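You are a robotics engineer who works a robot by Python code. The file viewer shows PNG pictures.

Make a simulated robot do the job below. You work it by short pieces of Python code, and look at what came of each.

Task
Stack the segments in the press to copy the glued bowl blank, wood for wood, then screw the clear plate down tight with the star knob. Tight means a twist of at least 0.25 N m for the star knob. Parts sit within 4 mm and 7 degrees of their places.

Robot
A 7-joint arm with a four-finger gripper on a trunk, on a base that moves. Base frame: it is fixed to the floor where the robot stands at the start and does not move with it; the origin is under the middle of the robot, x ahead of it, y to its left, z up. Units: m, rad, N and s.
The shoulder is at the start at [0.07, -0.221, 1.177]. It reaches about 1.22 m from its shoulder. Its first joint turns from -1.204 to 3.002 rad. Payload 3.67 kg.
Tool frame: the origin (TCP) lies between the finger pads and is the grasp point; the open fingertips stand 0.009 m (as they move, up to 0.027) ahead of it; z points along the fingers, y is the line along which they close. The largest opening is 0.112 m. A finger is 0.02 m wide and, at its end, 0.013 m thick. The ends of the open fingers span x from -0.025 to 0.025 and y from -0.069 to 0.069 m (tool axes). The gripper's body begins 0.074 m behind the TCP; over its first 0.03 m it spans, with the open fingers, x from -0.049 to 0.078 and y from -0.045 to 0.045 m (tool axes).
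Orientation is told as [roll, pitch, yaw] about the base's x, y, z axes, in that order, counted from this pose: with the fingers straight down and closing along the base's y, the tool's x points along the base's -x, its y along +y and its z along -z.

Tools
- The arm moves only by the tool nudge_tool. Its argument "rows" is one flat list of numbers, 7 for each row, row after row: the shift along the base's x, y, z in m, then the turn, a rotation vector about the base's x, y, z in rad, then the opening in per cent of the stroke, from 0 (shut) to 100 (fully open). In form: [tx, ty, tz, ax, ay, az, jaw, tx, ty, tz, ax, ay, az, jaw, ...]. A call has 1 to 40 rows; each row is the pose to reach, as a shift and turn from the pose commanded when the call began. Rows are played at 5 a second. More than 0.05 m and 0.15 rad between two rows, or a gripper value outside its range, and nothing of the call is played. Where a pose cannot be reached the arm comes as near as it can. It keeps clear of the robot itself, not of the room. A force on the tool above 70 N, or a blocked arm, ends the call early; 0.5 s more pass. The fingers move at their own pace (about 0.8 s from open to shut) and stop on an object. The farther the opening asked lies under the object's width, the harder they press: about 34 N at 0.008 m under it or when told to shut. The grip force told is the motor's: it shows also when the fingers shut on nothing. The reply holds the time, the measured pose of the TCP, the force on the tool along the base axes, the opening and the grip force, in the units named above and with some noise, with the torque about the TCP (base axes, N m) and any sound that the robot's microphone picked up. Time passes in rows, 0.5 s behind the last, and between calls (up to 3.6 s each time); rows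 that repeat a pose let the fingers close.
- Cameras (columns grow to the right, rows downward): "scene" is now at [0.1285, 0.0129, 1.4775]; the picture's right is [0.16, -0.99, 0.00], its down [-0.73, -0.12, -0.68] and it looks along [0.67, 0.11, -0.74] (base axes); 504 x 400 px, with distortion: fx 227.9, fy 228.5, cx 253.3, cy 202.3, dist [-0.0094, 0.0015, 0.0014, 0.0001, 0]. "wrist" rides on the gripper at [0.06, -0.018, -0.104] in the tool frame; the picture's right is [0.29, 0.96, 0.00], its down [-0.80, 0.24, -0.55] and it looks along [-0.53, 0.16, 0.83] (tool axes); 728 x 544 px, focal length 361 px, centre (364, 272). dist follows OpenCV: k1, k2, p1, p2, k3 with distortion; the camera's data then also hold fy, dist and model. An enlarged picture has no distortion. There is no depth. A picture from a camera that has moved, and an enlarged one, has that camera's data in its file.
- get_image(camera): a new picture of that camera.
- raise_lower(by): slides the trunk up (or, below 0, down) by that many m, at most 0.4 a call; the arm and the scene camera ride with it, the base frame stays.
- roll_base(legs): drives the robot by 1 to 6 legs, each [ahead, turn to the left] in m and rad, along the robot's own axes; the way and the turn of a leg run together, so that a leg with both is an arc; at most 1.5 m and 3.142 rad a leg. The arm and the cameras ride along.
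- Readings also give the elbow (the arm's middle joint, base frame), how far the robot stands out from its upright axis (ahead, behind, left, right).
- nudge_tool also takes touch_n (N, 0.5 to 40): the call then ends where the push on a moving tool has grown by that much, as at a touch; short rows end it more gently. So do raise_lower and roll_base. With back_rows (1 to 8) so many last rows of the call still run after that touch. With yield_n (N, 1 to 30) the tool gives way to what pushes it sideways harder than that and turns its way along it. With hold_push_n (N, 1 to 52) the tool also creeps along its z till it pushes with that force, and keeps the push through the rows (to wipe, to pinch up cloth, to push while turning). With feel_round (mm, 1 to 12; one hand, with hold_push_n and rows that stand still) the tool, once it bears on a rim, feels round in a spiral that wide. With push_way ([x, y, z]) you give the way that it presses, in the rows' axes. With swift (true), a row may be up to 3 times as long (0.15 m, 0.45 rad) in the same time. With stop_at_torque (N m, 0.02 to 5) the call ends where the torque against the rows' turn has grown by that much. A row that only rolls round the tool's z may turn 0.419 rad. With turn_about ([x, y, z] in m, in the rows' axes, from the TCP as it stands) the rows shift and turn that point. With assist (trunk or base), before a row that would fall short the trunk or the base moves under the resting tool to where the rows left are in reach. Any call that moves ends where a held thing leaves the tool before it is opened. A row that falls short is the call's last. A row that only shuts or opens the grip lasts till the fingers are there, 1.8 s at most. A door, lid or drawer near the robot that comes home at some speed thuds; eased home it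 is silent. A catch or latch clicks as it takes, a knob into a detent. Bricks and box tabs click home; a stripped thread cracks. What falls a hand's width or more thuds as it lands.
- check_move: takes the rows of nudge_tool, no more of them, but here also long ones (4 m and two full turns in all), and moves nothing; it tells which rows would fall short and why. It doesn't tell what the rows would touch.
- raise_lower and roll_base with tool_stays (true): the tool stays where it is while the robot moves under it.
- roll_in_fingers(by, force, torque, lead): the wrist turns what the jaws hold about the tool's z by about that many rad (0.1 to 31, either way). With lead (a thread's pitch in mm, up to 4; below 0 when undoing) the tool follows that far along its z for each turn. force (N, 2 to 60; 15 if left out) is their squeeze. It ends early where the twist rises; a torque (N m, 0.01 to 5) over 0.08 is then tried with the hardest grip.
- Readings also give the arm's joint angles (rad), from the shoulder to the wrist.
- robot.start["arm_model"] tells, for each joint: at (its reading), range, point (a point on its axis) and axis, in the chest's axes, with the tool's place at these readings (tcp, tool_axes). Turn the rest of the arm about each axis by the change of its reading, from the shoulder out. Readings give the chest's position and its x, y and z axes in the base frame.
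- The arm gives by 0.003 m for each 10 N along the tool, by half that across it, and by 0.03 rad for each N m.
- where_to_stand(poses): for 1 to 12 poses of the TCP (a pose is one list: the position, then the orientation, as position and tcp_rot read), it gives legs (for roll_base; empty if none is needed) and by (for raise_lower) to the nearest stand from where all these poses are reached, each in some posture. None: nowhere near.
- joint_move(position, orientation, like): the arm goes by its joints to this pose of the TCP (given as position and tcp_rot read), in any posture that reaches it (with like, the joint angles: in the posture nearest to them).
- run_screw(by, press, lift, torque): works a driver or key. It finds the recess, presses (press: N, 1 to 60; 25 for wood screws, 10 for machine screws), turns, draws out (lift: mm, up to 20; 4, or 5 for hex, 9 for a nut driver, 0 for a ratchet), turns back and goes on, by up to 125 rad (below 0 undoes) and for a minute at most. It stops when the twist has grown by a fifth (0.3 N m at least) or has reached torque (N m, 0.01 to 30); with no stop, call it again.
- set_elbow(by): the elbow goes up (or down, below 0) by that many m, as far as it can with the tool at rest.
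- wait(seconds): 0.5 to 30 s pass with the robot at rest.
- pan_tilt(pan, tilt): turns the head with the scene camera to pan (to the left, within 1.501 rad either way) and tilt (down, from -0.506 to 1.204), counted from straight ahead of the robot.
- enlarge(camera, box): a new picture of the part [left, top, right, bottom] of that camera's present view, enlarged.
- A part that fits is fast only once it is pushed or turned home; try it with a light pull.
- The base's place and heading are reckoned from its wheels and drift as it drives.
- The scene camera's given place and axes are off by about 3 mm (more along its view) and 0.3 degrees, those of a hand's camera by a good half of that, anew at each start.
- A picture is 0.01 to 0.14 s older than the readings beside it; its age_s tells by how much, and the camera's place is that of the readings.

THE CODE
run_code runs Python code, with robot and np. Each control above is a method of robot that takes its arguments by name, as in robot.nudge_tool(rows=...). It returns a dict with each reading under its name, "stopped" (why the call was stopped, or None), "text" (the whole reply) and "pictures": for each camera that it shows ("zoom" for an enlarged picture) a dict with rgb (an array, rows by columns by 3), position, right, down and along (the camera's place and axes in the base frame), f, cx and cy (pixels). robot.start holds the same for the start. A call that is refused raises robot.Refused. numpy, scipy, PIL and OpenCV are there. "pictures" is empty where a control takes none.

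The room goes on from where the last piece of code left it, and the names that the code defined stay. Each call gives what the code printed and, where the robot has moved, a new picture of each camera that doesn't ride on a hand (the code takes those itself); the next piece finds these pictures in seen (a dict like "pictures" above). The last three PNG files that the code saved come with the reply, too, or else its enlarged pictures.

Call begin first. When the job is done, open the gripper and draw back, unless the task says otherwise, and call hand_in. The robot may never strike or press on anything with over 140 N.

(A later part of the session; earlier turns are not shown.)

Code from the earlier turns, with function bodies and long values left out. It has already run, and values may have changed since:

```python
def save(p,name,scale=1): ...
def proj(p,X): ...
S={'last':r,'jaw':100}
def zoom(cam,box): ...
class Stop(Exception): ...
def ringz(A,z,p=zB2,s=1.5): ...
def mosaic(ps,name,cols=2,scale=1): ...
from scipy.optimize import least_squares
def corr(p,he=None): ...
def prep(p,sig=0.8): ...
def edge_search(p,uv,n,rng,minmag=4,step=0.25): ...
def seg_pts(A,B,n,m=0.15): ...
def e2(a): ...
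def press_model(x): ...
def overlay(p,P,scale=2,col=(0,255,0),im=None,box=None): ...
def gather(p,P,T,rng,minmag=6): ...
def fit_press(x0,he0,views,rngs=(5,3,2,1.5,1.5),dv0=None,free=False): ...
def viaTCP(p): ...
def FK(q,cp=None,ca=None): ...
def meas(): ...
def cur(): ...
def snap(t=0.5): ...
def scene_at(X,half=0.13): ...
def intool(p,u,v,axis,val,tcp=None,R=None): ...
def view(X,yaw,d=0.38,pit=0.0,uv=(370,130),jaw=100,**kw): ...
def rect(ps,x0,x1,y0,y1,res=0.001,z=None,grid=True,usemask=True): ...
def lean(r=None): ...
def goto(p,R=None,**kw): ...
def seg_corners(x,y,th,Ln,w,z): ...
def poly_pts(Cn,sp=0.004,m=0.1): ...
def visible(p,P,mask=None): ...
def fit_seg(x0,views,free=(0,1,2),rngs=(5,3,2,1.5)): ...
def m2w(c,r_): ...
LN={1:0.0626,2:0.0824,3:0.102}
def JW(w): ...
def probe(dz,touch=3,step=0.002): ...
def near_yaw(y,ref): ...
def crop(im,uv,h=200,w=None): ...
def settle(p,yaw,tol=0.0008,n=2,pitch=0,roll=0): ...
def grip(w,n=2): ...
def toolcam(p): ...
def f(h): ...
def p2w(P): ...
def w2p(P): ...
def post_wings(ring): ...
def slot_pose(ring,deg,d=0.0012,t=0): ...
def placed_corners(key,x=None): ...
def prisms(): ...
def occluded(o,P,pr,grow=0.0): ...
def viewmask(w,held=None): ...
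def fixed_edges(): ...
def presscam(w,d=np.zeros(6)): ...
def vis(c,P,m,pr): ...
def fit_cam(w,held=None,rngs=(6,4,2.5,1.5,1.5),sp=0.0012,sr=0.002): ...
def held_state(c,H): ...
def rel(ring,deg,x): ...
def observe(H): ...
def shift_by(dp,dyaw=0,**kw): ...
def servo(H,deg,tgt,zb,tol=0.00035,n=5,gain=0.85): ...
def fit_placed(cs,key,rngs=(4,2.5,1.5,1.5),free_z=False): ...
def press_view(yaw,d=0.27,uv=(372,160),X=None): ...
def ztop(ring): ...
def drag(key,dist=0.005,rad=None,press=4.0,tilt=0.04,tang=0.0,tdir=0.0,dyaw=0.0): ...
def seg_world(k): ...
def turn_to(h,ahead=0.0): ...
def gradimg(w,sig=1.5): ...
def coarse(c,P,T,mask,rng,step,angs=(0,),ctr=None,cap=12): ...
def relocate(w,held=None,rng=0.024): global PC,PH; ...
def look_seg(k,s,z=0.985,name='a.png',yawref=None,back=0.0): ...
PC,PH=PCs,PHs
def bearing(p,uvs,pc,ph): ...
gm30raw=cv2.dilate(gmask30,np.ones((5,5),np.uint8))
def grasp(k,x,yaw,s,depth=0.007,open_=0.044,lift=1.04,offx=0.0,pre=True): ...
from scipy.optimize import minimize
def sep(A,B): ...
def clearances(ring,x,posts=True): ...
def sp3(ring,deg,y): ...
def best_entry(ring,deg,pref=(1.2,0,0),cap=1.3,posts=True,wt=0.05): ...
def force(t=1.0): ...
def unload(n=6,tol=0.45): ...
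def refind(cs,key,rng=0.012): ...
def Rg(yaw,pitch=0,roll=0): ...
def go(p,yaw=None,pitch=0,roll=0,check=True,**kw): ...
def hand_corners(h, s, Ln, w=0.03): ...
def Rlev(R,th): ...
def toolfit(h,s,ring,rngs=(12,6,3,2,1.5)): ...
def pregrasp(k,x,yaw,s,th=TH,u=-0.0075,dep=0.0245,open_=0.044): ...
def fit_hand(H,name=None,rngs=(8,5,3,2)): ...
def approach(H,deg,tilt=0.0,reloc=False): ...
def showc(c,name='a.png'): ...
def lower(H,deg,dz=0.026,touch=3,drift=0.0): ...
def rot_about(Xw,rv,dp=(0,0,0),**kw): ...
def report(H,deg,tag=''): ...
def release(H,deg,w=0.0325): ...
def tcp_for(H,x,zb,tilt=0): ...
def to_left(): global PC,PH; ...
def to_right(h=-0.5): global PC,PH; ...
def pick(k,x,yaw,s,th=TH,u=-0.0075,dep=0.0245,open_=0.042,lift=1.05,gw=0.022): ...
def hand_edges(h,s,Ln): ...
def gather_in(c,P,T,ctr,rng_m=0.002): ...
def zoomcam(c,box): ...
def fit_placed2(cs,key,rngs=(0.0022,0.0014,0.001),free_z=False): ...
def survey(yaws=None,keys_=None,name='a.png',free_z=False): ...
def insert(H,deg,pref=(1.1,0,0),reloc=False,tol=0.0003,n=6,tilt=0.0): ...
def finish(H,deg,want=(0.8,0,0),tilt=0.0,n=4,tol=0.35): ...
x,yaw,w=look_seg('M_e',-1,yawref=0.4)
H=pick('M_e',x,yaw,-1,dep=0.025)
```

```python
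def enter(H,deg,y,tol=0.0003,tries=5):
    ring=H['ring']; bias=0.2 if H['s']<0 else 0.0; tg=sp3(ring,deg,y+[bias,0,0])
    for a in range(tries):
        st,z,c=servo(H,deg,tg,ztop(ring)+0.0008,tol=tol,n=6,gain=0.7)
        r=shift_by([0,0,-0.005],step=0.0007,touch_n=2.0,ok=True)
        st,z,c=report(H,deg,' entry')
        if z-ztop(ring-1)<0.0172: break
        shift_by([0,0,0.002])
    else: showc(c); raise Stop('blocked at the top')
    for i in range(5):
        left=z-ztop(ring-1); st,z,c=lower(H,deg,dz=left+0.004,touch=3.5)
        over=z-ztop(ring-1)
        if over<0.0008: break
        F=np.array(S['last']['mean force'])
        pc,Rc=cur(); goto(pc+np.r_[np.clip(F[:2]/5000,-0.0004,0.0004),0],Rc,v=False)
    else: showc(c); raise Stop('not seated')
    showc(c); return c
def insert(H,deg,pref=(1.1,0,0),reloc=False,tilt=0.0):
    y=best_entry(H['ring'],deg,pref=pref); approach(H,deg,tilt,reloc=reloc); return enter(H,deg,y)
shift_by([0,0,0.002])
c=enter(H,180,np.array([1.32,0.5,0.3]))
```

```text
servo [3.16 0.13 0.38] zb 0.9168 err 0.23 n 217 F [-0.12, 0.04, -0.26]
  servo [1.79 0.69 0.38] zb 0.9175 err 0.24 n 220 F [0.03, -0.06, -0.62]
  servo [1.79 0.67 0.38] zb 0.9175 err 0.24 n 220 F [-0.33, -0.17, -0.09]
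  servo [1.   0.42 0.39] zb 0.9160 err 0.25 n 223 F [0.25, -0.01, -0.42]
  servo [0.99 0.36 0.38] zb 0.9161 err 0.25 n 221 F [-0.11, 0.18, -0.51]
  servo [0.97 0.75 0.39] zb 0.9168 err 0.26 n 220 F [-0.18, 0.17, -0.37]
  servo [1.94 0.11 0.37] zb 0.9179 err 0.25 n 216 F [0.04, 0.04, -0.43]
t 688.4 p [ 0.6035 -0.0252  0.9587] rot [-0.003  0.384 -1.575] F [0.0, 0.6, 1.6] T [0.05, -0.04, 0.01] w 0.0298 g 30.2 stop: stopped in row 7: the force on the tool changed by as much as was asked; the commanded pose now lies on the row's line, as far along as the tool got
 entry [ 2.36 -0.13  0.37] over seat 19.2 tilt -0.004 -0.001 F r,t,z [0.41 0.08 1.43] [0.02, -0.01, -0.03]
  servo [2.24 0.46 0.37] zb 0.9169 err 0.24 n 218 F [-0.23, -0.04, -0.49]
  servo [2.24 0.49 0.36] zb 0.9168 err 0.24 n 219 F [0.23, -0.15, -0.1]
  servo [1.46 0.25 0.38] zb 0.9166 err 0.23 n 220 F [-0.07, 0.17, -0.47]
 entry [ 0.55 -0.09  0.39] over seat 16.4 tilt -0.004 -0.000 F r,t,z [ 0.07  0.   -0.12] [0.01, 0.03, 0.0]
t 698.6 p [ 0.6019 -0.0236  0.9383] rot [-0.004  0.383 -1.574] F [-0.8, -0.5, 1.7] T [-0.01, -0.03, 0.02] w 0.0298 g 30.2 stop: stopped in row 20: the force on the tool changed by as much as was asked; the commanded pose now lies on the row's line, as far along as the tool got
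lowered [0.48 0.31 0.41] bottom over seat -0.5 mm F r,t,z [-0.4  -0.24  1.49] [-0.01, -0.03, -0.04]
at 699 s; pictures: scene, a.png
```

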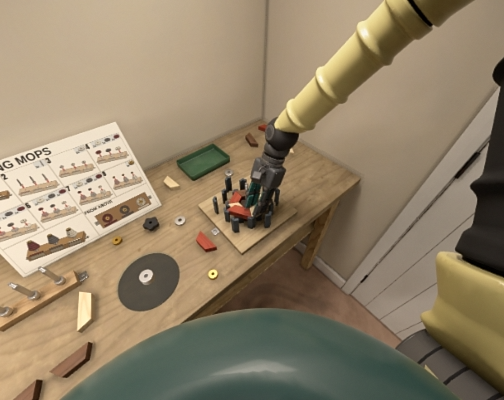

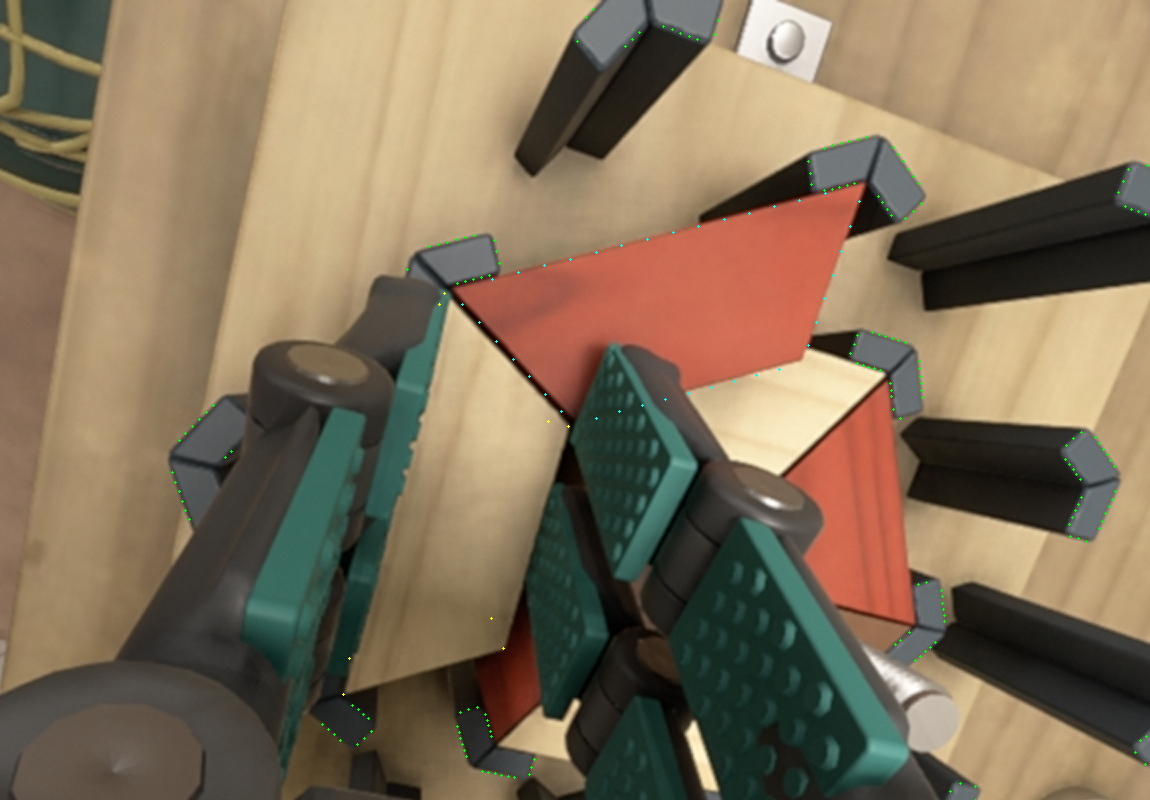

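```python
finish(H,180,(0.2,0.2,0.3),n=1); release(H,180); cs=survey(name='c.png')
to_left()
x,yaw,w=look_seg('W_n',-1,yawref=1.6)
```

```text
seat [0.48 0.33 0.4 ] over seat -0.5 tilt -0.003 -0.000 F r,t,z [-0.16 -0.22  1.18] [-0.02, -0.04, 0.02]
before release [0.48 0.35 0.4 ] over seat -0.5 tilt -0.004 -0.001 F r,t,z [-0.23 -0.    1.43] [-0.02, -0.01, -0.02]
open 0.033 0.1 [0.09, 0.12, 0.26]
view err 0.20 n 389 [-0.2 -0.1 -0.3 -0.4  2.9 -1.9]
(2, 120) R_g d,t,ang [ 0.67 -0.61  0.09] z 0.9160 err 0.61 n 40
(2, 180) M_e d,t,ang [1.11 0.24 0.2 ] z 0.9160 err 0.41 n 40
base [0.1596, 0.3624, 0.233] None elbow [0.615, 0.0607, 1.5592] lean 0.0005
W_n [0.5646 0.6566 0.17  ] shift [-0.6 -1.4 -0.1] score 7.6/5.0 err 0.29 37 L,w [0.0829 0.0309] 
 q [2.375, -0.056, 0.998, 2.075, -0.916, -0.787, 0.093] elbow [0.6275, 0.3071, 1.5303] lean 0.0001
at 720 s; pictures: scene, c.png, a.png
```

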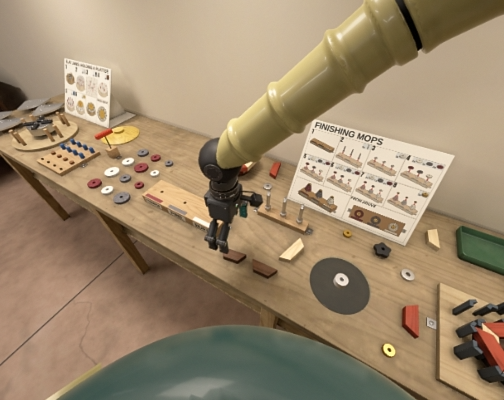

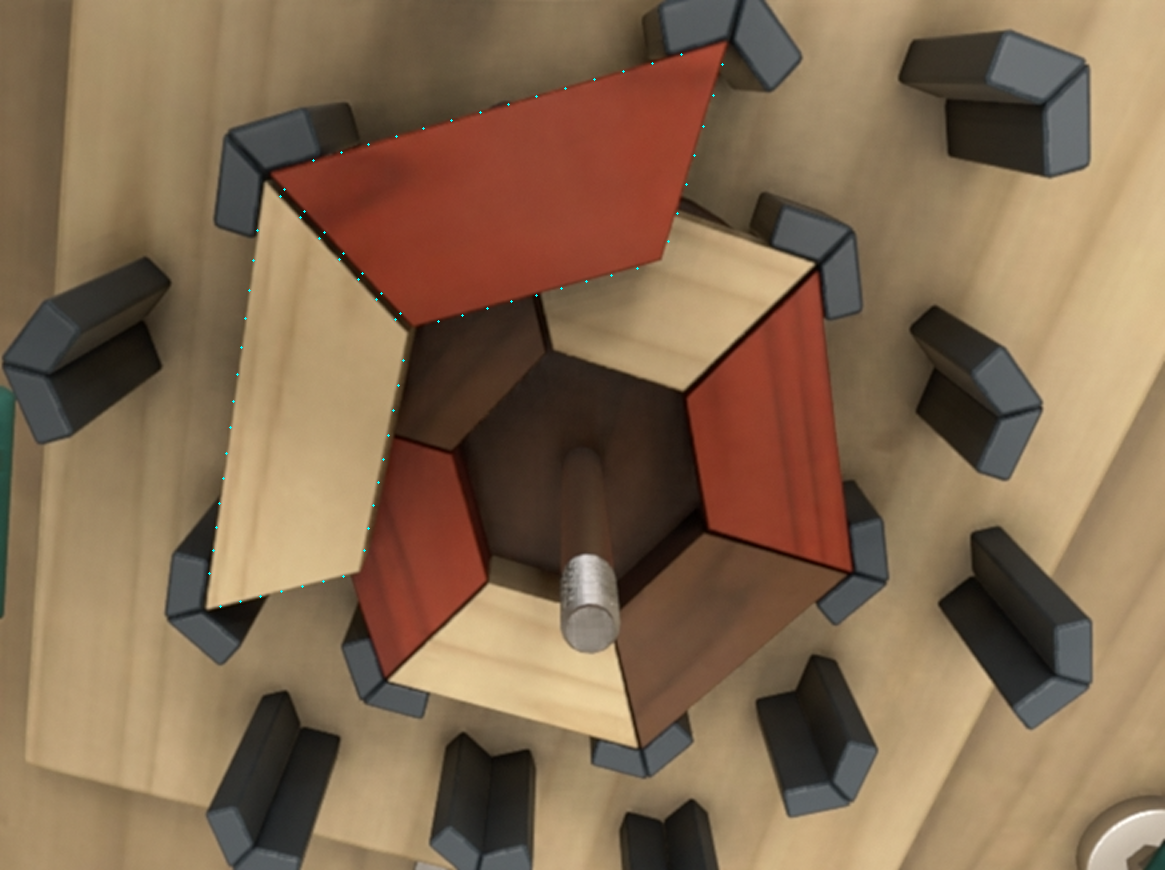

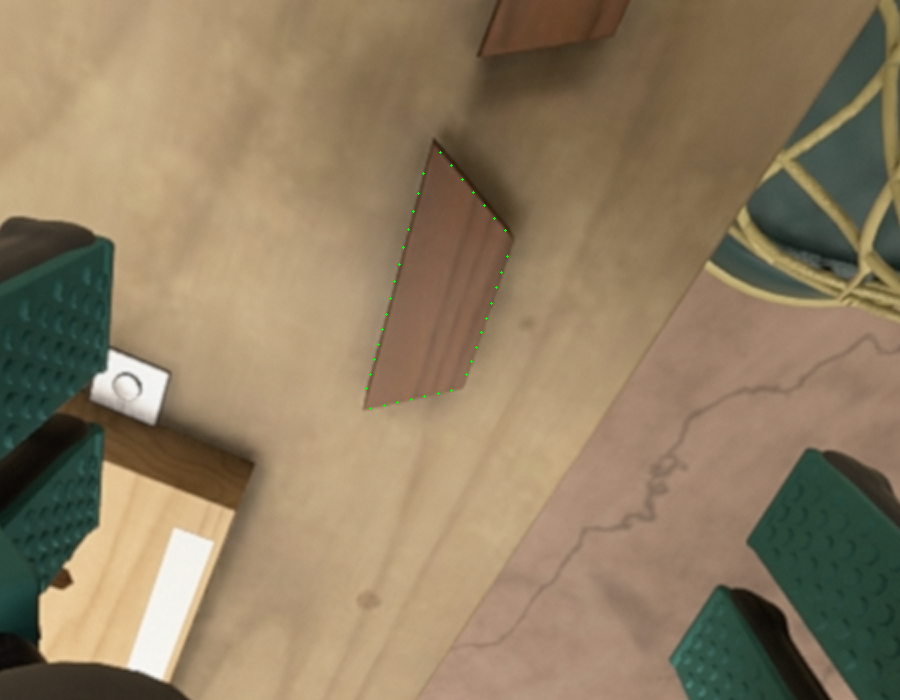

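```python
H=pick('W_n',x,yaw,-1,dep=0.025)
to_right()
c=insert(H,240,pref=(1.1,0.1,0),reloc=True)
finish(H,240,(0.4,-0.2,0)); release(H,240); cs=survey(name='c.png')
```

```text
pre-grip [-11.1   1.   26.4  14.2] err 0.41
 pre-grip [-7.   0.8 24.7  6.6] err 0.44
w 0.0302 g 30.0 [-1.0, -0.3, 0.5]
in hand [-5.91  0.03 22.63 -7.17 -1.74] err 0.14 n 41
base [0.1627, 0.3649, -0.518] None elbow [0.4647, -0.0357, 1.5143] lean 0.0004
entry d,t,ang [1.19 0.42 0.22] clear [0.53 0.54]
q [2.442, 0.435, 0.534, 1.897, -0.564, -1.223, 0.67] elbow [0.3018, -0.2057, 1.5169]
press [ 0.6616 -0.033 ] -0.0092 score 8.0/2.0 err 0.19 n 174
  high [-1.01  1.31  0.57] 0.9359 0.23 169
  servo [-0.99  0.48  0.07] zb 0.9221 err 0.25 n 173 F [0.67, -0.09, -0.49]
  servo [1.21 0.31 0.08] zb 0.9170 err 0.26 n 180 F [-0.14, 0.04, -0.56]
t 749.0 p [ 0.6274 -0.0777  0.9577] rot [-0.001  0.382 -0.539] F [0.5, 0.7, 1.7] T [0.06, -0.02, 0.01] w 0.0302 g 29.9 stop: stopped in row 6: the force on the tool changed by as much as was asked; the commanded pose now lies on the row's line, as far along as the tool got
 entry [1.55 0.37 0.07] over seat 19.0 tilt -0.002 -0.003 F r,t,z [-0.23 -0.12  1.  ] [0.04, -0.03, -0.02]
  servo [2.01 0.1  0.05] zb 0.9169 err 0.24 n 181 F [0.23, 0.1, 0.14]
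  servo [1.3  0.41 0.05] zb 0.9172 err 0.27 n 180 F [-0.05, -0.22, -0.4]
 entry [0.86 0.54 0.08] over seat 16.0 tilt -0.003 -0.003 F r,t,z [-0.09 -0.25  0.38] [0.02, -0.04, 0.01]
t 759.1 p [ 0.6257 -0.078   0.938 ] rot [-0.003  0.382 -0.539] F [-0.9, -0.4, 1.5] T [0.07, 0.0, -0.01] w 0.0302 g 30.2 stop: stopped in row 21: the force on the tool changed by as much as was asked; the commanded pose now lies on the row's line, as far along as the tool got
lowered [0.76 0.48 0.06] bottom over seat -0.6 mm F r,t,z [-0.03 -0.06  1.07] [0.05, 0.03, 0.02]
 seat [0.78 0.45 0.05] over seat -0.6 tilt -0.004 -0.003 F r,t,z [ 0.31 -0.26  1.22] [0.03, -0.02, -0.01]
 adj [0.78 0.44 0.05] over seat -0.6 tilt -0.004 -0.003 F r,t,z [0.31 0.04 1.07] [0.03, 0.03, 0.0]
 adj [ 1.59 -0.02  0.1 ] over seat -0.8 tilt -0.003 -0.004 F r,t,z [0.51 0.34 0.64] [-0.06, 0.03, -0.01]
 adj [ 0.34 -0.15  0.06] over seat -0.6 tilt -0.003 -0.003 F r,t,z [-0.26 -0.03  0.44] [0.02, -0.04, 0.05]
 adj [ 0.3  -0.59  0.11] over seat -0.9 tilt -0.001 -0.005 F r,t,z [-0.48  0.93  0.95] [0.0, -0.02, -0.01]
  unload [ 0.96 -0.28  0.9 ]
before release [ 0.87 -0.93  0.08] over seat -0.9 tilt -0.002 -0.003 F r,t,z [-0.54  0.29  0.82] [0.03, 0.02, -0.01]
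open 0.0327 0.0 [0.15, 0.17, -0.23]
view err 0.17 n 373 [-0.2  0.1  0.8 -0.4  0.3  1.6]
(2, 120) R_g d,t,ang [ 0.39 -0.47 -0.04] z 0.9160 err 0.58 n 40
(2, 180) M_e d,t,ang [ 0.74 -0.77 -0.06] z 0.9160 err 0.31 n 40
(2, 240) W_n d,t,ang [ 1.51 -1.34 -0.01] z 0.9160 err 0.20 n 40
at 774 s; pictures: scene, b.png, a.png, c.png
```

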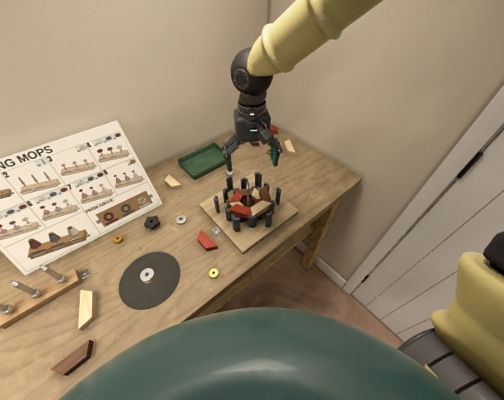

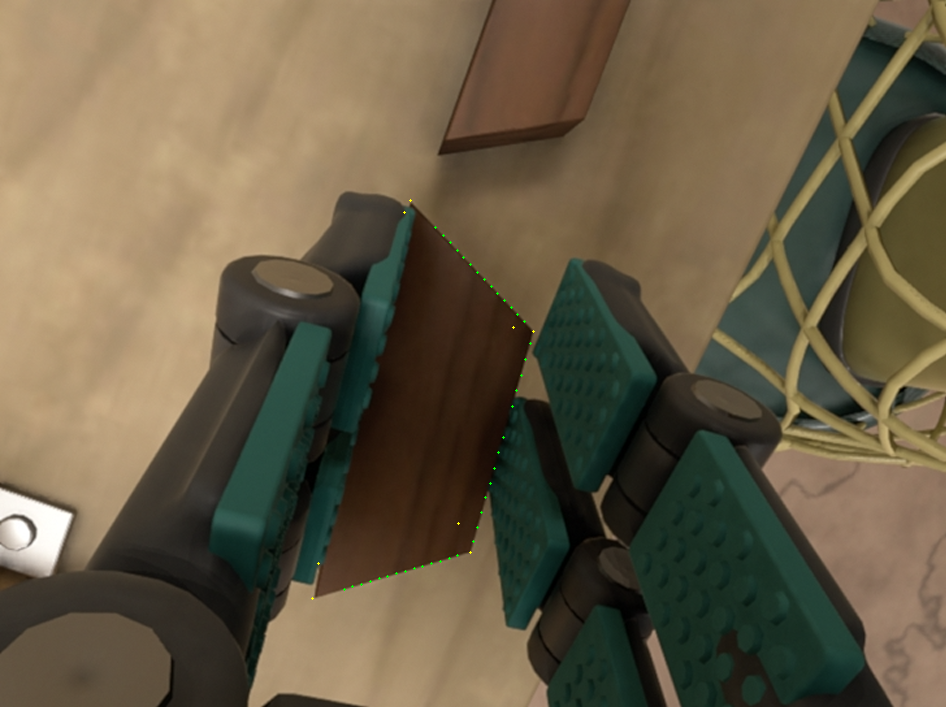

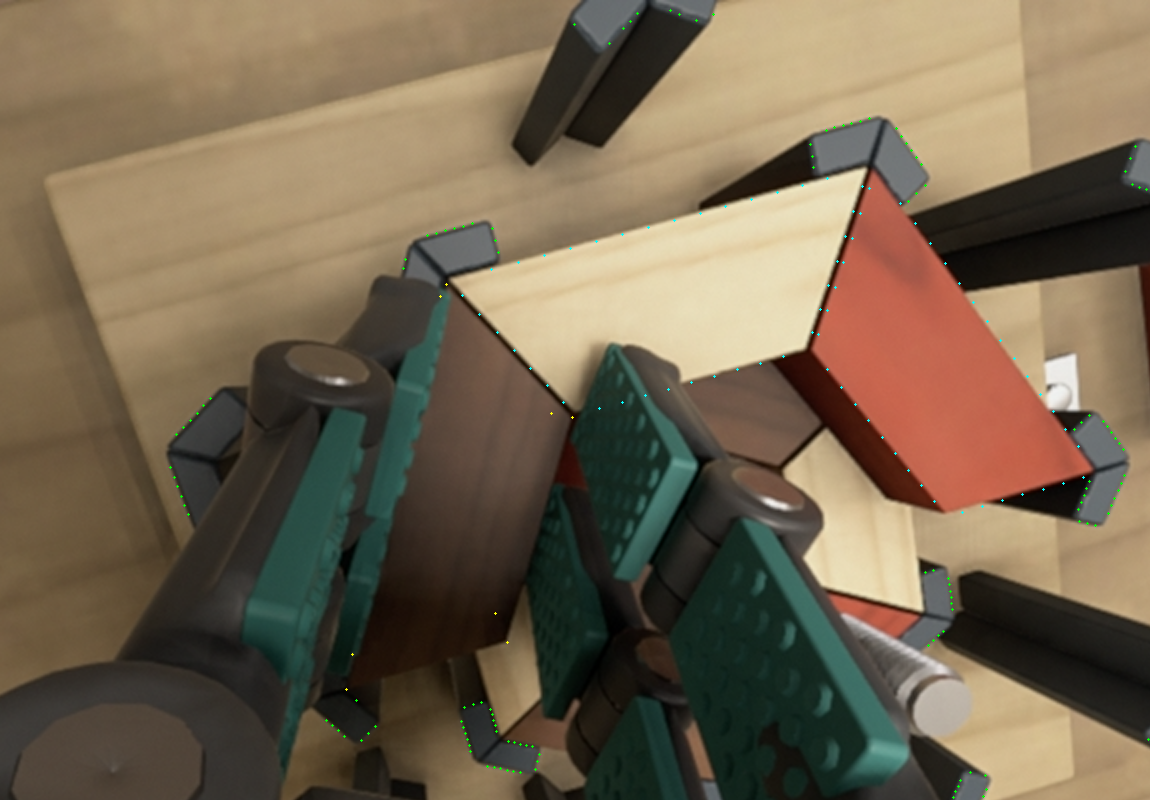

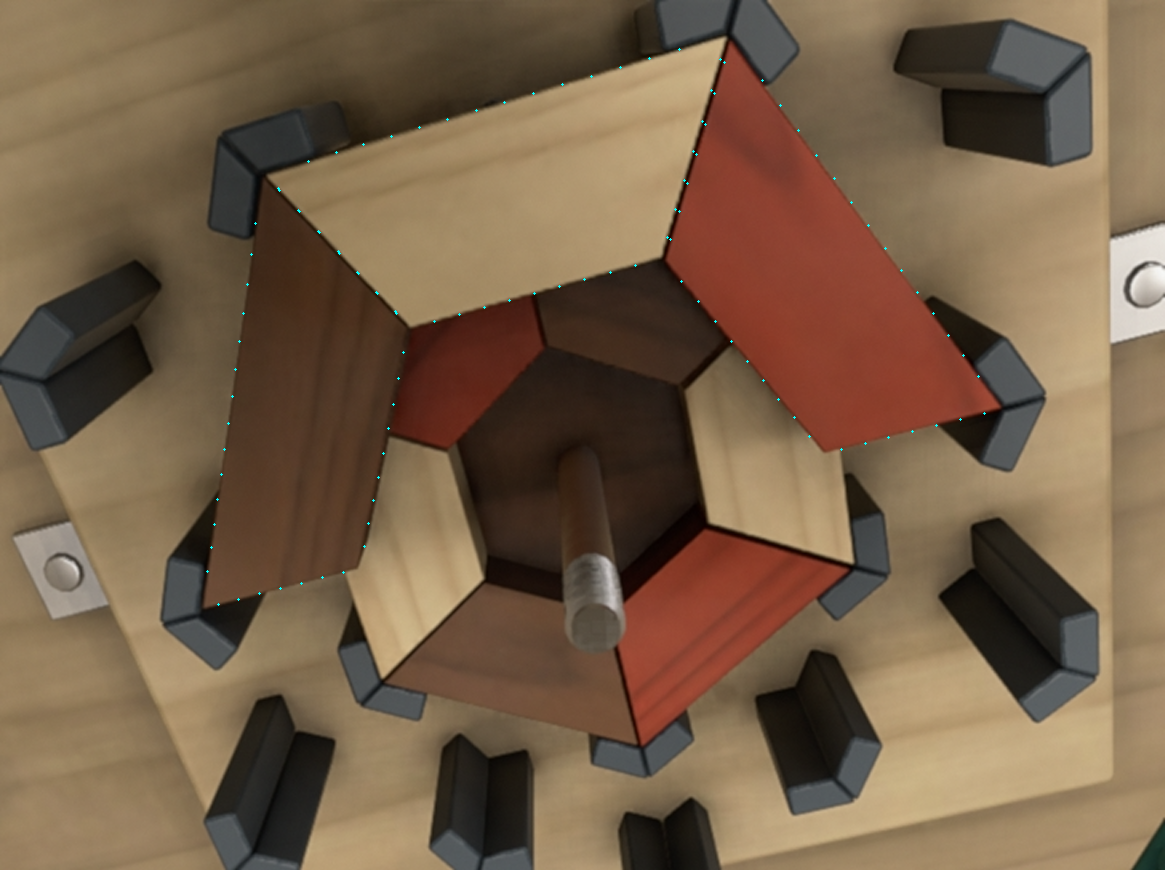

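```python
def fit_hand(H,name=None,rngs=(8,5,3,2)):
    zz=zoom('wrist',[240,20,520,410]); tz=toolcam(zz); tz['sm']=prep(zz,1.0); t0=toolcam({'f':361.,'cx':364.,'cy':272.}); h=H['h'].copy(); h[1]=0.0005; h0=h.copy(); Ln=LN[H['ring']]
    sig=np.array([0.002,0.00008,0.0004,0.002,0.004]); E=lambda y: hand_edges(np.r_[y,h[5]],H['s'],Ln)
    for rng in rngs:
        P,T=E(h[:5]); q,n,ok=gather(tz,P,T,rng,1.5); uv=proj(t0,P).astype(int); ok[:28]&=(gm30raw[np.clip(uv[:,1],0,543),np.clip(uv[:,0],0,727)]>0)[:28]
        def f(y):
            e=((proj(tz,E(y)[0][ok])-q[ok])*n[ok]).sum(1); e=np.sign(e)*np.sqrt(2*(np.sqrt(1+e*e)-1))*0.5
            return np.r_[e,(y-h0[:5])/sig]
        s=least_squares(f,h[:5],x_scale=sig,max_nfev=25); h[:5]=s.x
    print('in hand',(h[:5]*1000).round(2),'err %.2f n %d'%(2*np.median(abs(s.fun[:-5])),ok.sum())); H['h']=h
    if name: im=overlay(tz,E(h[:5])[0][ok],1.3); save({'rgb':overlay(tz,hand_corners(h,H['s'],Ln),1.3,(255,255,0),im)},name)
def enter(H,deg,y,tol=0.0003,tries=5):
    ring=H['ring']; tg=sp3(ring,deg,y)
    for a in range(tries):
        st,z,c=servo(H,deg,tg,ztop(ring)+0.0006,tol=tol,n=6,gain=0.7)
        r=shift_by([0,0,-0.005],step=0.0007,touch_n=2.0,ok=True)
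        st,z,c=report(H,deg,' entry')
        if z-ztop(ring-1)<0.0168: break
        shift_by([0,0,0.002])
    else: showc(c); raise Stop('blocked at the top')
    for i in range(5):
        left=z-ztop(ring-1); st,z,c=lower(H,deg,dz=left+0.004,touch=3.5)
        over=z-ztop(ring-1)
        if over<0.0006: break
        F=np.array(S['last']['mean force'])
        pc,Rc=cur(); goto(pc+np.r_[np.clip(F[:2]/5000,-0.0004,0.0004),0],Rc,v=False)
    else: showc(c); raise Stop('not seated')
    showc(c); return c
def finish(H,deg,want=(0.8,0,0),tilt=0.0,n=4,tol=0.35):
    ring=H['ring']; al=np.radians(deg)+PH; st,z,c=report(H,deg,' seat')
    for i in range(n):
        r_=rel(ring,deg,st); F=c['F']; dt=np.clip(tilt-c['tilt'],-0.02,0.02) if abs(c['tilt']-tilt)>0.01 else 0
        dr=r_[0]-want[0]; dtn=want[1]-r_[1]; da=np.radians(want[2]-r_[2])
        if abs(F[0])>0.9 and F[0]*dr<0: dr=0
        if abs(F[1])>0.9 and F[1]*dtn<0: dtn=0
        if dt==0 and abs(dr)<tol and abs(dtn)<tol and abs(da)<0.008: break
        dz=(F[2]-0.5)/4000 if F[2]>1.2 else 0
        X=p2w(c['C'][4:].mean(0))[0]
        rot_about(X,dt*e2(al+np.pi/2)+[0,0,da if abs(da)>0.006 else 0],0.7e-3*(np.clip(dr,-1,1)*e2(al)+np.clip(dtn,-1,1)*e2(al+np.pi/2))+[0,0,dz],astep=0.01,step=0.0005)
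        st,z,c=report(H,deg,' adj')
    for i in range(4):
        F=force(); 
        if np.abs(F[:2]).max()<0.9 and F[2]<2.5: break
        print('  unload',F); d=np.where(np.abs(F)>0.45,F/9000,0); d[2]=(F[2]-1)/3500 if F[2]>2 else 0
        pc,Rc=cur(); goto(pc+d,Rc,v=False)
    if F[2]<0.2 and z-ztop(ring-1)>-0.0005: shift_by([0,0,-0.0015],step=0.0003,touch_n=1.0,ok=True)
to_left()
x,yaw,w=look_seg('W_o',-1,yawref=1.6)
H=pick('W_o',x,yaw,-1,dep=0.025)
to_right()
c=insert(H,60,pref=(1.1,-0.4,0),reloc=True)
finish(H,60,(0.7,-0.1,0)); release(H,60); cs=survey(name='c.png')
```

```text
base [0.1606, 0.3623, 0.24] None elbow [0.625, 0.0493, 1.5464] lean 0.0007
W_o [0.5718 0.5566 0.0674] shift [-1.7  4.2  0.1] score 7.5/5.5 err 0.33 37 L,w [0.0829 0.0308] 
 q [2.424, 0.113, 0.918, 2.276, -1.021, -0.742, 0.216] elbow [0.6378, 0.2192, 1.5481] lean 0.0003
 pre-grip [-7.7  2.  26.1 14.8] err 0.52
 pre-grip [-7.4  1.  25.5  8.9] err 0.61
w 0.0303 g 30.7 [-1.0, -0.1, 0.7]
in hand [-7.69  0.48 25.05 -0.4  -0.49] err 0.31 n 41
base [0.1651, 0.3603, -0.52] None elbow [0.4542, -0.0131, 1.5321] lean 0.0003
entry d,t,ang [ 1.2  -0.31 -0.12] clear [0.61 0.61]
q [2.33, 0.496, 0.916, 2.187, -1.55, -1.007, -1.555] elbow [0.3142, -0.2354, 1.4805]
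press [ 0.6597 -0.0294] -0.0065 score 9.8/1.6 err 0.19 n 214
  high [-1.35  1.42 -0.  ] 0.9365 0.19 202
  servo [-0.07 -1.11  0.01] zb 0.9214 err 0.21 n 201 F [-0.12, -0.04, -0.78]
  servo [ 0.4  -0.44 -0.01] zb 0.9165 err 0.20 n 209 F [-0.22, -0.11, -0.49]
  servo [ 0.7  -0.7  -0.01] zb 0.9162 err 0.21 n 209 F [-0.57, 0.4, -0.21]
  servo [ 0.69 -0.7  -0.01] zb 0.9162 err 0.21 n 209 F [-0.35, 0.33, -0.25]
  servo [ 1.81  0.24 -0.02] zb 0.9159 err 0.20 n 210 F [0.07, 0.29, -0.4]
  servo [ 0.74 -0.41 -0.02] zb 0.9169 err 0.22 n 209 F [-0.16, 0.38, -0.3]
  servo [ 0.76 -0.39 -0.02] zb 0.9169 err 0.23 n 209 F [-0.48, 0.26, -0.33]
t 815.5 p [0.695  0.014  0.9588] rot [-0.001  0.379  2.611] F [0.1, -0.3, 1.2] T [0.03, 0.01, 0.0] w 0.03 g 30.7 stop: stopped in row 7: the force on the tool changed by as much as was asked; the commanded pose now lies on the row's line, as far along as the tool got
 entry [ 1.81  0.75 -0.06] over seat 18.1 tilt -0.003 -0.004 F r,t,z [0.57 0.28 0.77] [0.0, 0.04, -0.01]
  servo [ 3.33  0.62 -0.03] zb 0.9158 err 0.20 n 209 F [-0.34, -0.42, -0.13]
  servo [ 0.26 -0.34 -0.02] zb 0.9168 err 0.20 n 208 F [-0.31, 0.01, -0.38]
  servo [ 0.98 -0.73 -0.01] zb 0.9173 err 0.21 n 209 F [0.24, 0.66, 0.06]
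  servo [ 1.36 -0.48 -0.02] zb 0.9163 err 0.20 n 209 F [0.27, -0.21, -0.12]
t 822.3 p [0.697  0.0143 0.9574] rot [-0.001  0.381  2.611] F [-0.5, -0.1, 0.1] T [0.01, 0.01, 0.0] w 0.03 g 30.0 stop: stopped in row 6: the force on the tool changed by as much as was asked; the commanded pose now lies on the row's line, as far along as the tool got
 entry [ 1.5  -0.65 -0.03] over seat 16.8 tilt -0.003 -0.003 F r,t,z [-0.22  0.01 -0.49] [0.02, 0.03, 0.02]
  servo [ 0.9  -0.39 -0.01] zb 0.9156 err 0.19 n 208 F [0.11, 0.19, -0.39]
  servo [ 1.16 -0.59 -0.02] zb 0.9162 err 0.22 n 207 F [0.08, 0.03, -0.54]
 entry [ 1.25 -0.48 -0.02] over seat 16.2 tilt -0.004 -0.003 F r,t,z [ 0.39  0.12 -0.38] [0.02, 0.01, 0.01]
t 831.9 p [0.6967 0.0157 0.939 ] rot [-0.001  0.381  2.611] F [-0.3, 0.2, 0.5] T [0.02, 0.06, 0.0] w 0.03 g 30.0 stop: stopped in row 20: the force on the tool changed by as much as was asked; the commanded pose now lies on the row's line, as far along as the tool got
lowered [ 1.47 -0.56 -0.01] bottom over seat -1.7 mm F r,t,z [0.04 0.21 0.6 ] [-0.02, 0.02, -0.02]
 seat [ 1.49 -0.56 -0.01] over seat -1.7 tilt -0.004 -0.001 F r,t,z [ 0.24 -0.07  0.67] [0.03, 0.0, 0.0]
 adj [ 0.89 -0.01 -0.08] over seat -1.7 tilt -0.003 -0.001 F r,t,z [-0.74 -0.52  0.72] [0.01, 0.0, -0.03]
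  unload [-0.11 -0.91  0.41]
before release [ 0.86  0.08 -0.08] over seat -1.7 tilt -0.003 -0.002 F r,t,z [-0.98 -0.41  0.61] [-0.02, 0.01, -0.02]
open 0.0321 0.1 [-0.27, 0.04, 0.68]
view err 0.22 n 348 [-0.4  0.6  1.2 -5.6 -0.5  2.5]
(2, 120) R_g d,t,ang [0.95 0.28 0.04] z 0.9160 err 0.26 n 40
(2, 180) M_e d,t,ang [ 0.6  -0.42 -0.04] z 0.9160 err 0.19 n 40
(2, 240) W_n d,t,ang [ 1.16 -1.22  0.08] z 0.9160 err 0.30 n 40
(2, 60) W_o d,t,ang [ 0.72 -0.3  -0.21] z 0.9160 err 0.60 n 40
at 844 s; pictures: scene, b.png, a.png, c.png
```

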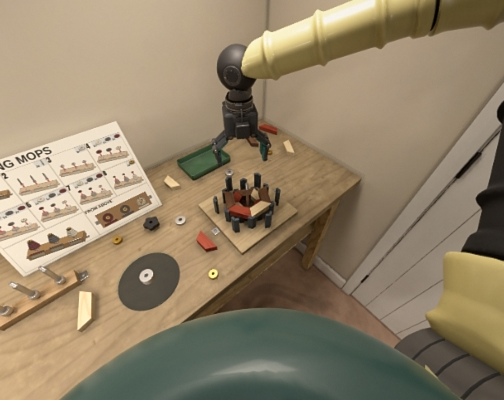

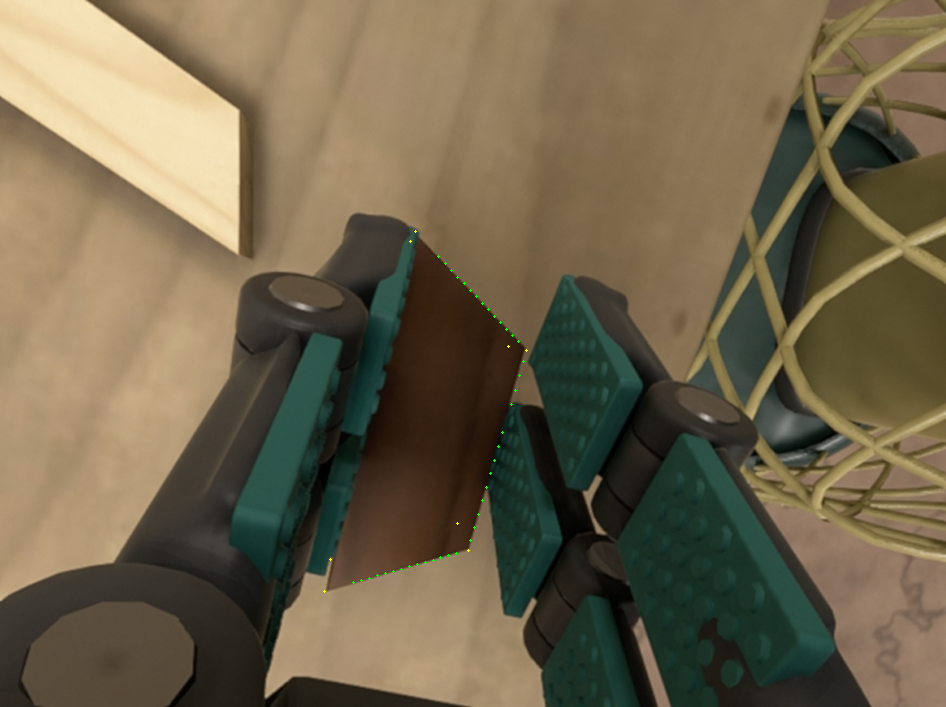

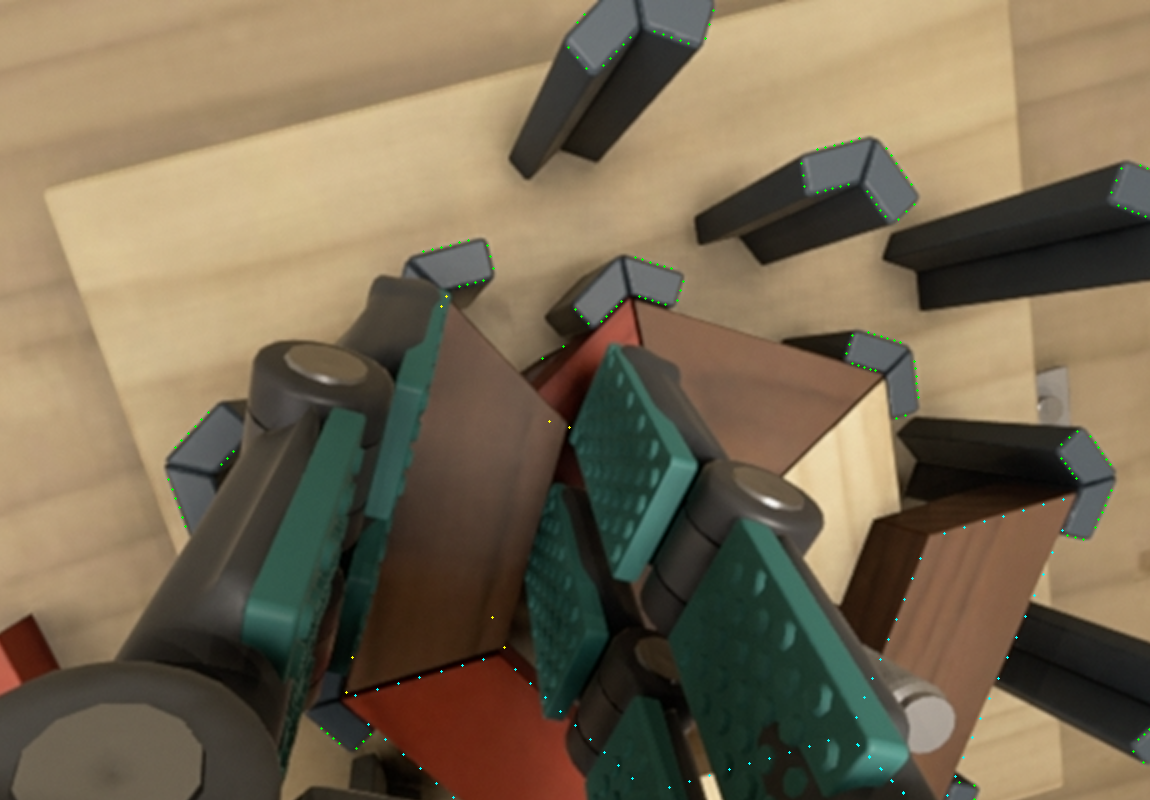

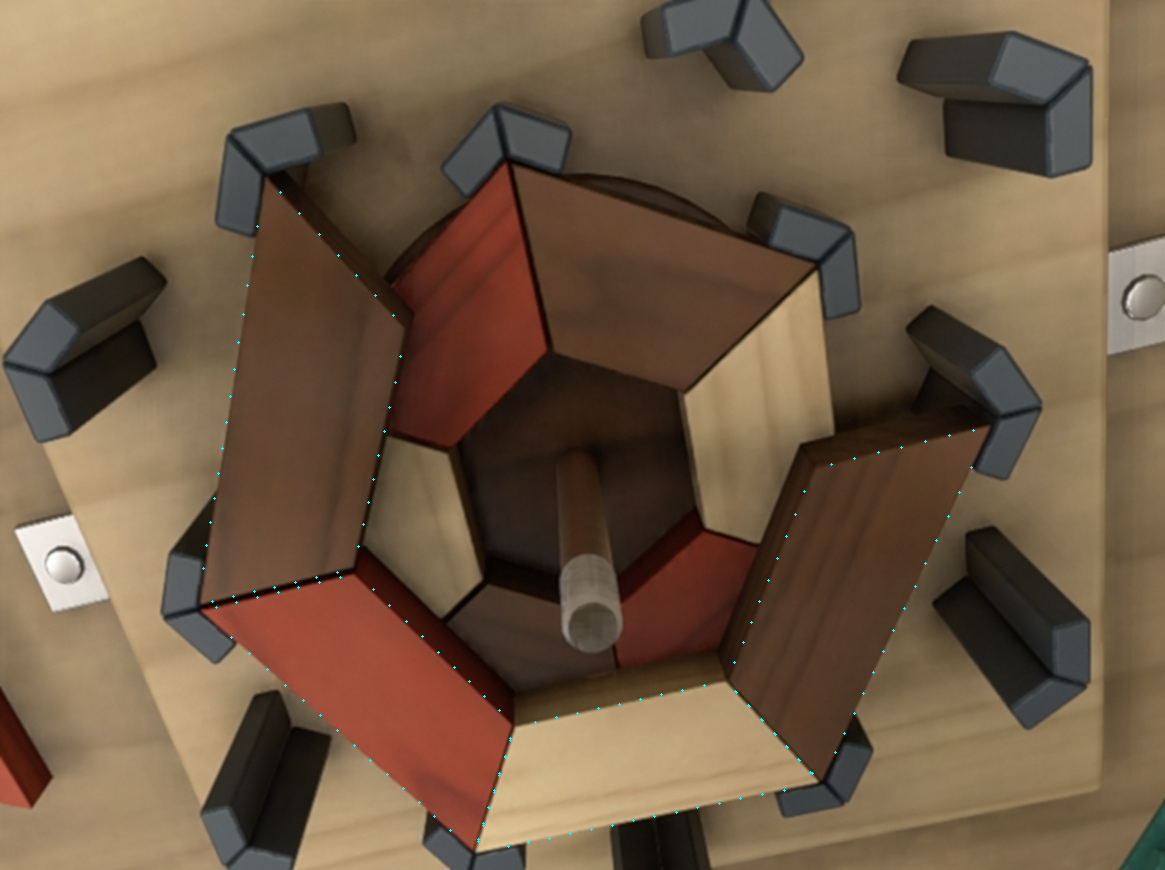

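```python
x=seg_world('M_r'); print(x, S['yaw'], S['last']['joint angles'])
go([0.85,0.05,1.05],3.0,jaw=JW(0.06),step=0.03)
x,yaw,w=look_seg('M_r',1,z=1.03,yawref=3.2)
```

```text
[ 0.948   0.1149 -1.45    0.0824  0.03    0.863 ] 2.611581635260655 [2.293, 0.583, 0.948, 2.007, -1.079, -1.199, -1.988]
t 845.7 p [0.8489 0.0488 1.0501] rot [-0.002  0.004  2.998] F [-0.5, -0.1, 0.2] T [0.01, -0.07, 0.03] w 0.0602 g 0.2 stop: None
M_r [ 0.9495  0.1141 -1.4497] shift [ 1.4 -0.8  0. ] score 8.0/6.4 err 0.04 37 L,w [0.0824 0.03  ] 
 q [1.967, 0.075, 1.133, 1.309, -1.068, -1.311, -2.7] elbow [0.5332, -0.1076, 1.3541] lean 0.0002
at 849 s; pictures: scene, a.png
```

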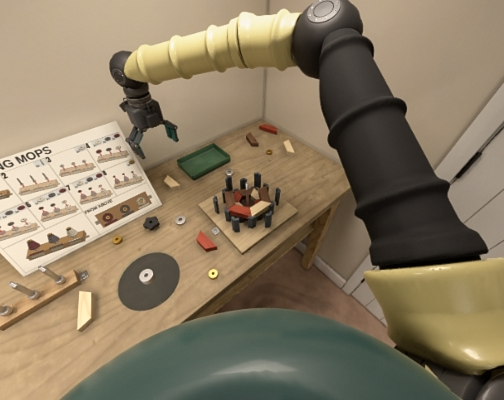

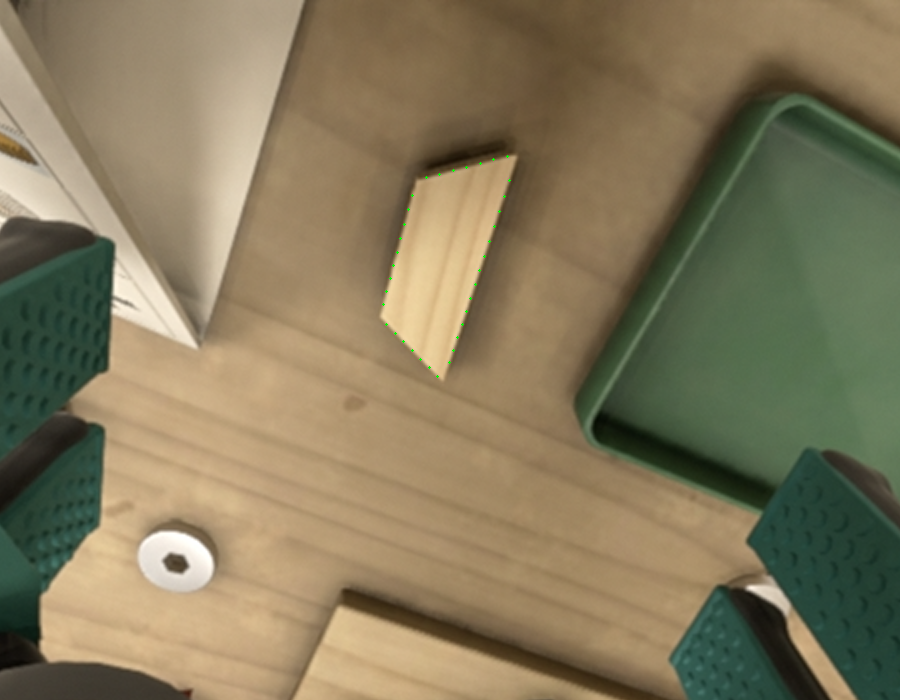

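```python
H=pick('M_r',x,yaw,1,dep=0.025,open_=0.04)
goto([0.80,0.05,1.06],step=0.03,v=False)
c=insert(H,0,pref=(1.1,0.0,0))
finish(H,0,(0.7,0.3,0)); release(H,0); cs=survey([-1.57,0.3],name='c.png')
```

```text
pre-grip [-7.3 -1.1 26.5  0.7] err 0.15
 pre-grip [-6.8  1.6 25.3  5.7] err 0.06
 pre-grip [-7.7  0.1 24.9 -3.8] err 0.11
w 0.0299 g 30.6 [0.5, -0.1, 0.8]
in hand [-8.53  0.42 24.17  0.36  1.03] err 0.73 n 46
entry d,t,ang [ 6.37 -3.62 -5.76] clear [1.3 1.3]
q [2.515, 0.218, 0.37, 1.866, -0.024, -0.845, 1.286] elbow [0.3454, -0.1094, 1.562]
  high [ 1.69 -0.35  0.01] 0.9358 0.26 117
  servo [0.21 0.67 0.03] zb 0.9230 err 0.33 n 123 F [0.24, -0.34, -0.29]
  servo [ 6.33 -4.14 -4.07] zb 0.9158 err 0.39 n 113 F [0.1, -0.23, -0.91]
  servo [ 5.75 -3.91 -5.33] zb 0.9167 err 0.44 n 118 F [-0.25, 0.11, -0.42]
  servo [ 6.88 -3.61 -5.95] zb 0.9165 err 0.48 n 121 F [-0.27, 0.11, 0.11]
  servo [ 6.83 -3.58 -5.95] zb 0.9164 err 0.46 n 121 F [0.05, -0.19, -0.7]
  servo [ 4.07 -3.57 -5.06] zb 0.9135 err 0.37 n 48 F [-0.09, 0.15, -0.32]
Traceback (most recent call last):
  File "code83", line 4, in <module>
    c=insert(H,0,pref=(1.1,0.0,0))
  File "code78", line 20, in insert
    y=best_entry(H['ring'],deg,pref=pref); approach(H,deg,tilt,reloc=reloc); return enter(H,deg,y)
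                                                                                    ~~~~~^^^^^^^^^
  File "code81", line 16, in enter
    st,z,c=servo(H,deg,tg,ztop(ring)+0.0006,tol=tol,n=6,gain=0.7)
           ~~~~~^^^^^^^^^^^^^^^^^^^^^^^^^^^^^^^^^^^^^^^^^^^^^^^^^
  File "code38", line 11, in servo
    if c['n']<60 or c['err']>0.6 or np.linalg.norm(e[:2])>0.012: raise Stop('poor fit')
                                                                 ^^^^^^^^^^^^^^^^^^^^^^
Stop: poor fit
at 882 s; pictures: scene, b.png
```

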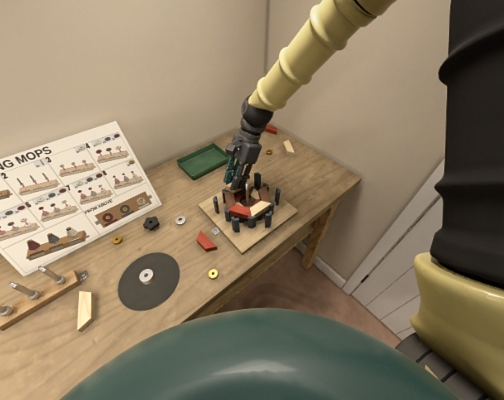

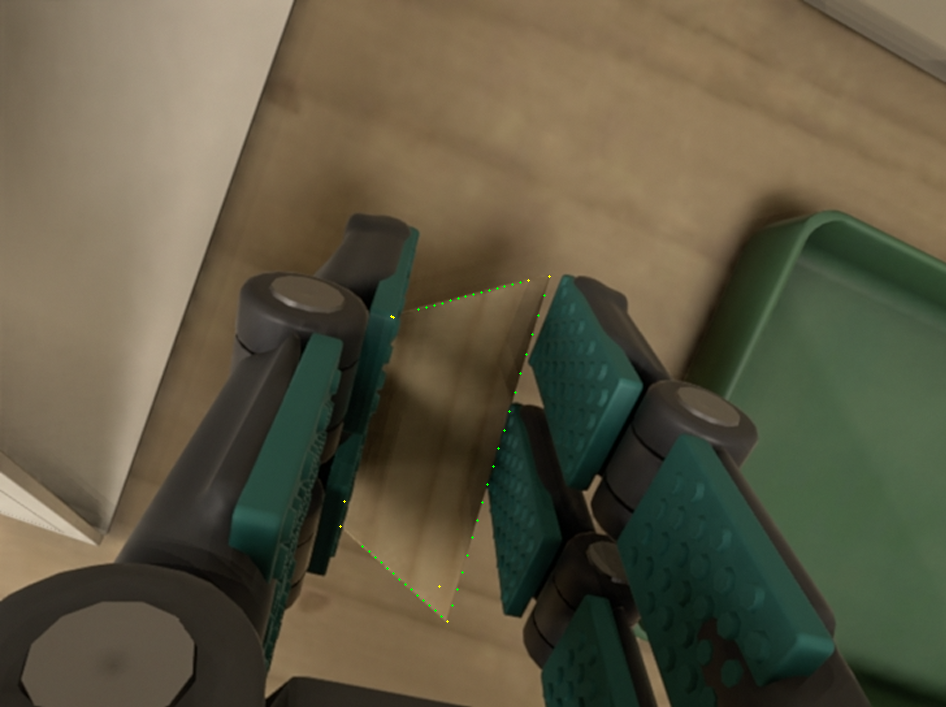

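```python
shift_by([0,0,0.005]); shift_by(np.array([0.005,0.0036,0]),np.radians(5.9))
st,z,c=report(H,0); print(c['n'],c['err'],c['d']*1000); showc(c)
def best_entry(ring,deg,pref=(1.2,0,0),cap=1.3,posts=True,wt=0.05):
    def f(y):
        d=(np.array(y)-pref)*[1,1,1.5]; return -min(cap,1000*min(clearances(ring,sp3(ring,deg,y),posts)))+wt*np.linalg.norm(d)+0.06*d@d
    s=min((minimize(f,y0,method='Nelder-Mead',options=dict(initial_simplex=np.vstack([y0,y0+0.5*np.eye(3)]),xatol=0.02,fatol=0.005)) for y0 in (np.array(pref,float),np.array([2,0.5,0]),np.array([2,-0.5,0]))),key=lambda s:s.fun)
    print('entry d,t,ang',s.x.round(2),'clear',(1000*np.array(clearances(ring,sp3(ring,deg,s.x),posts))).round(2)); return s.x
y=best_entry(2,0,(1.1,0,0))
```

```text
[0.04 0.61 0.4 ] over seat 25.8 tilt -0.000 0.008 F r,t,z [-0.22  0.12  0.11] [0.02, 0.0, 0.0]
124 0.3558591389997451 [-0.0616 -2.021  -0.5156  2.9162 -0.448   3.588 ]
entry d,t,ang [ 1.27 -0.37 -0.21] clear [0.61 0.61]
at 884 s; pictures: scene, a.png
```

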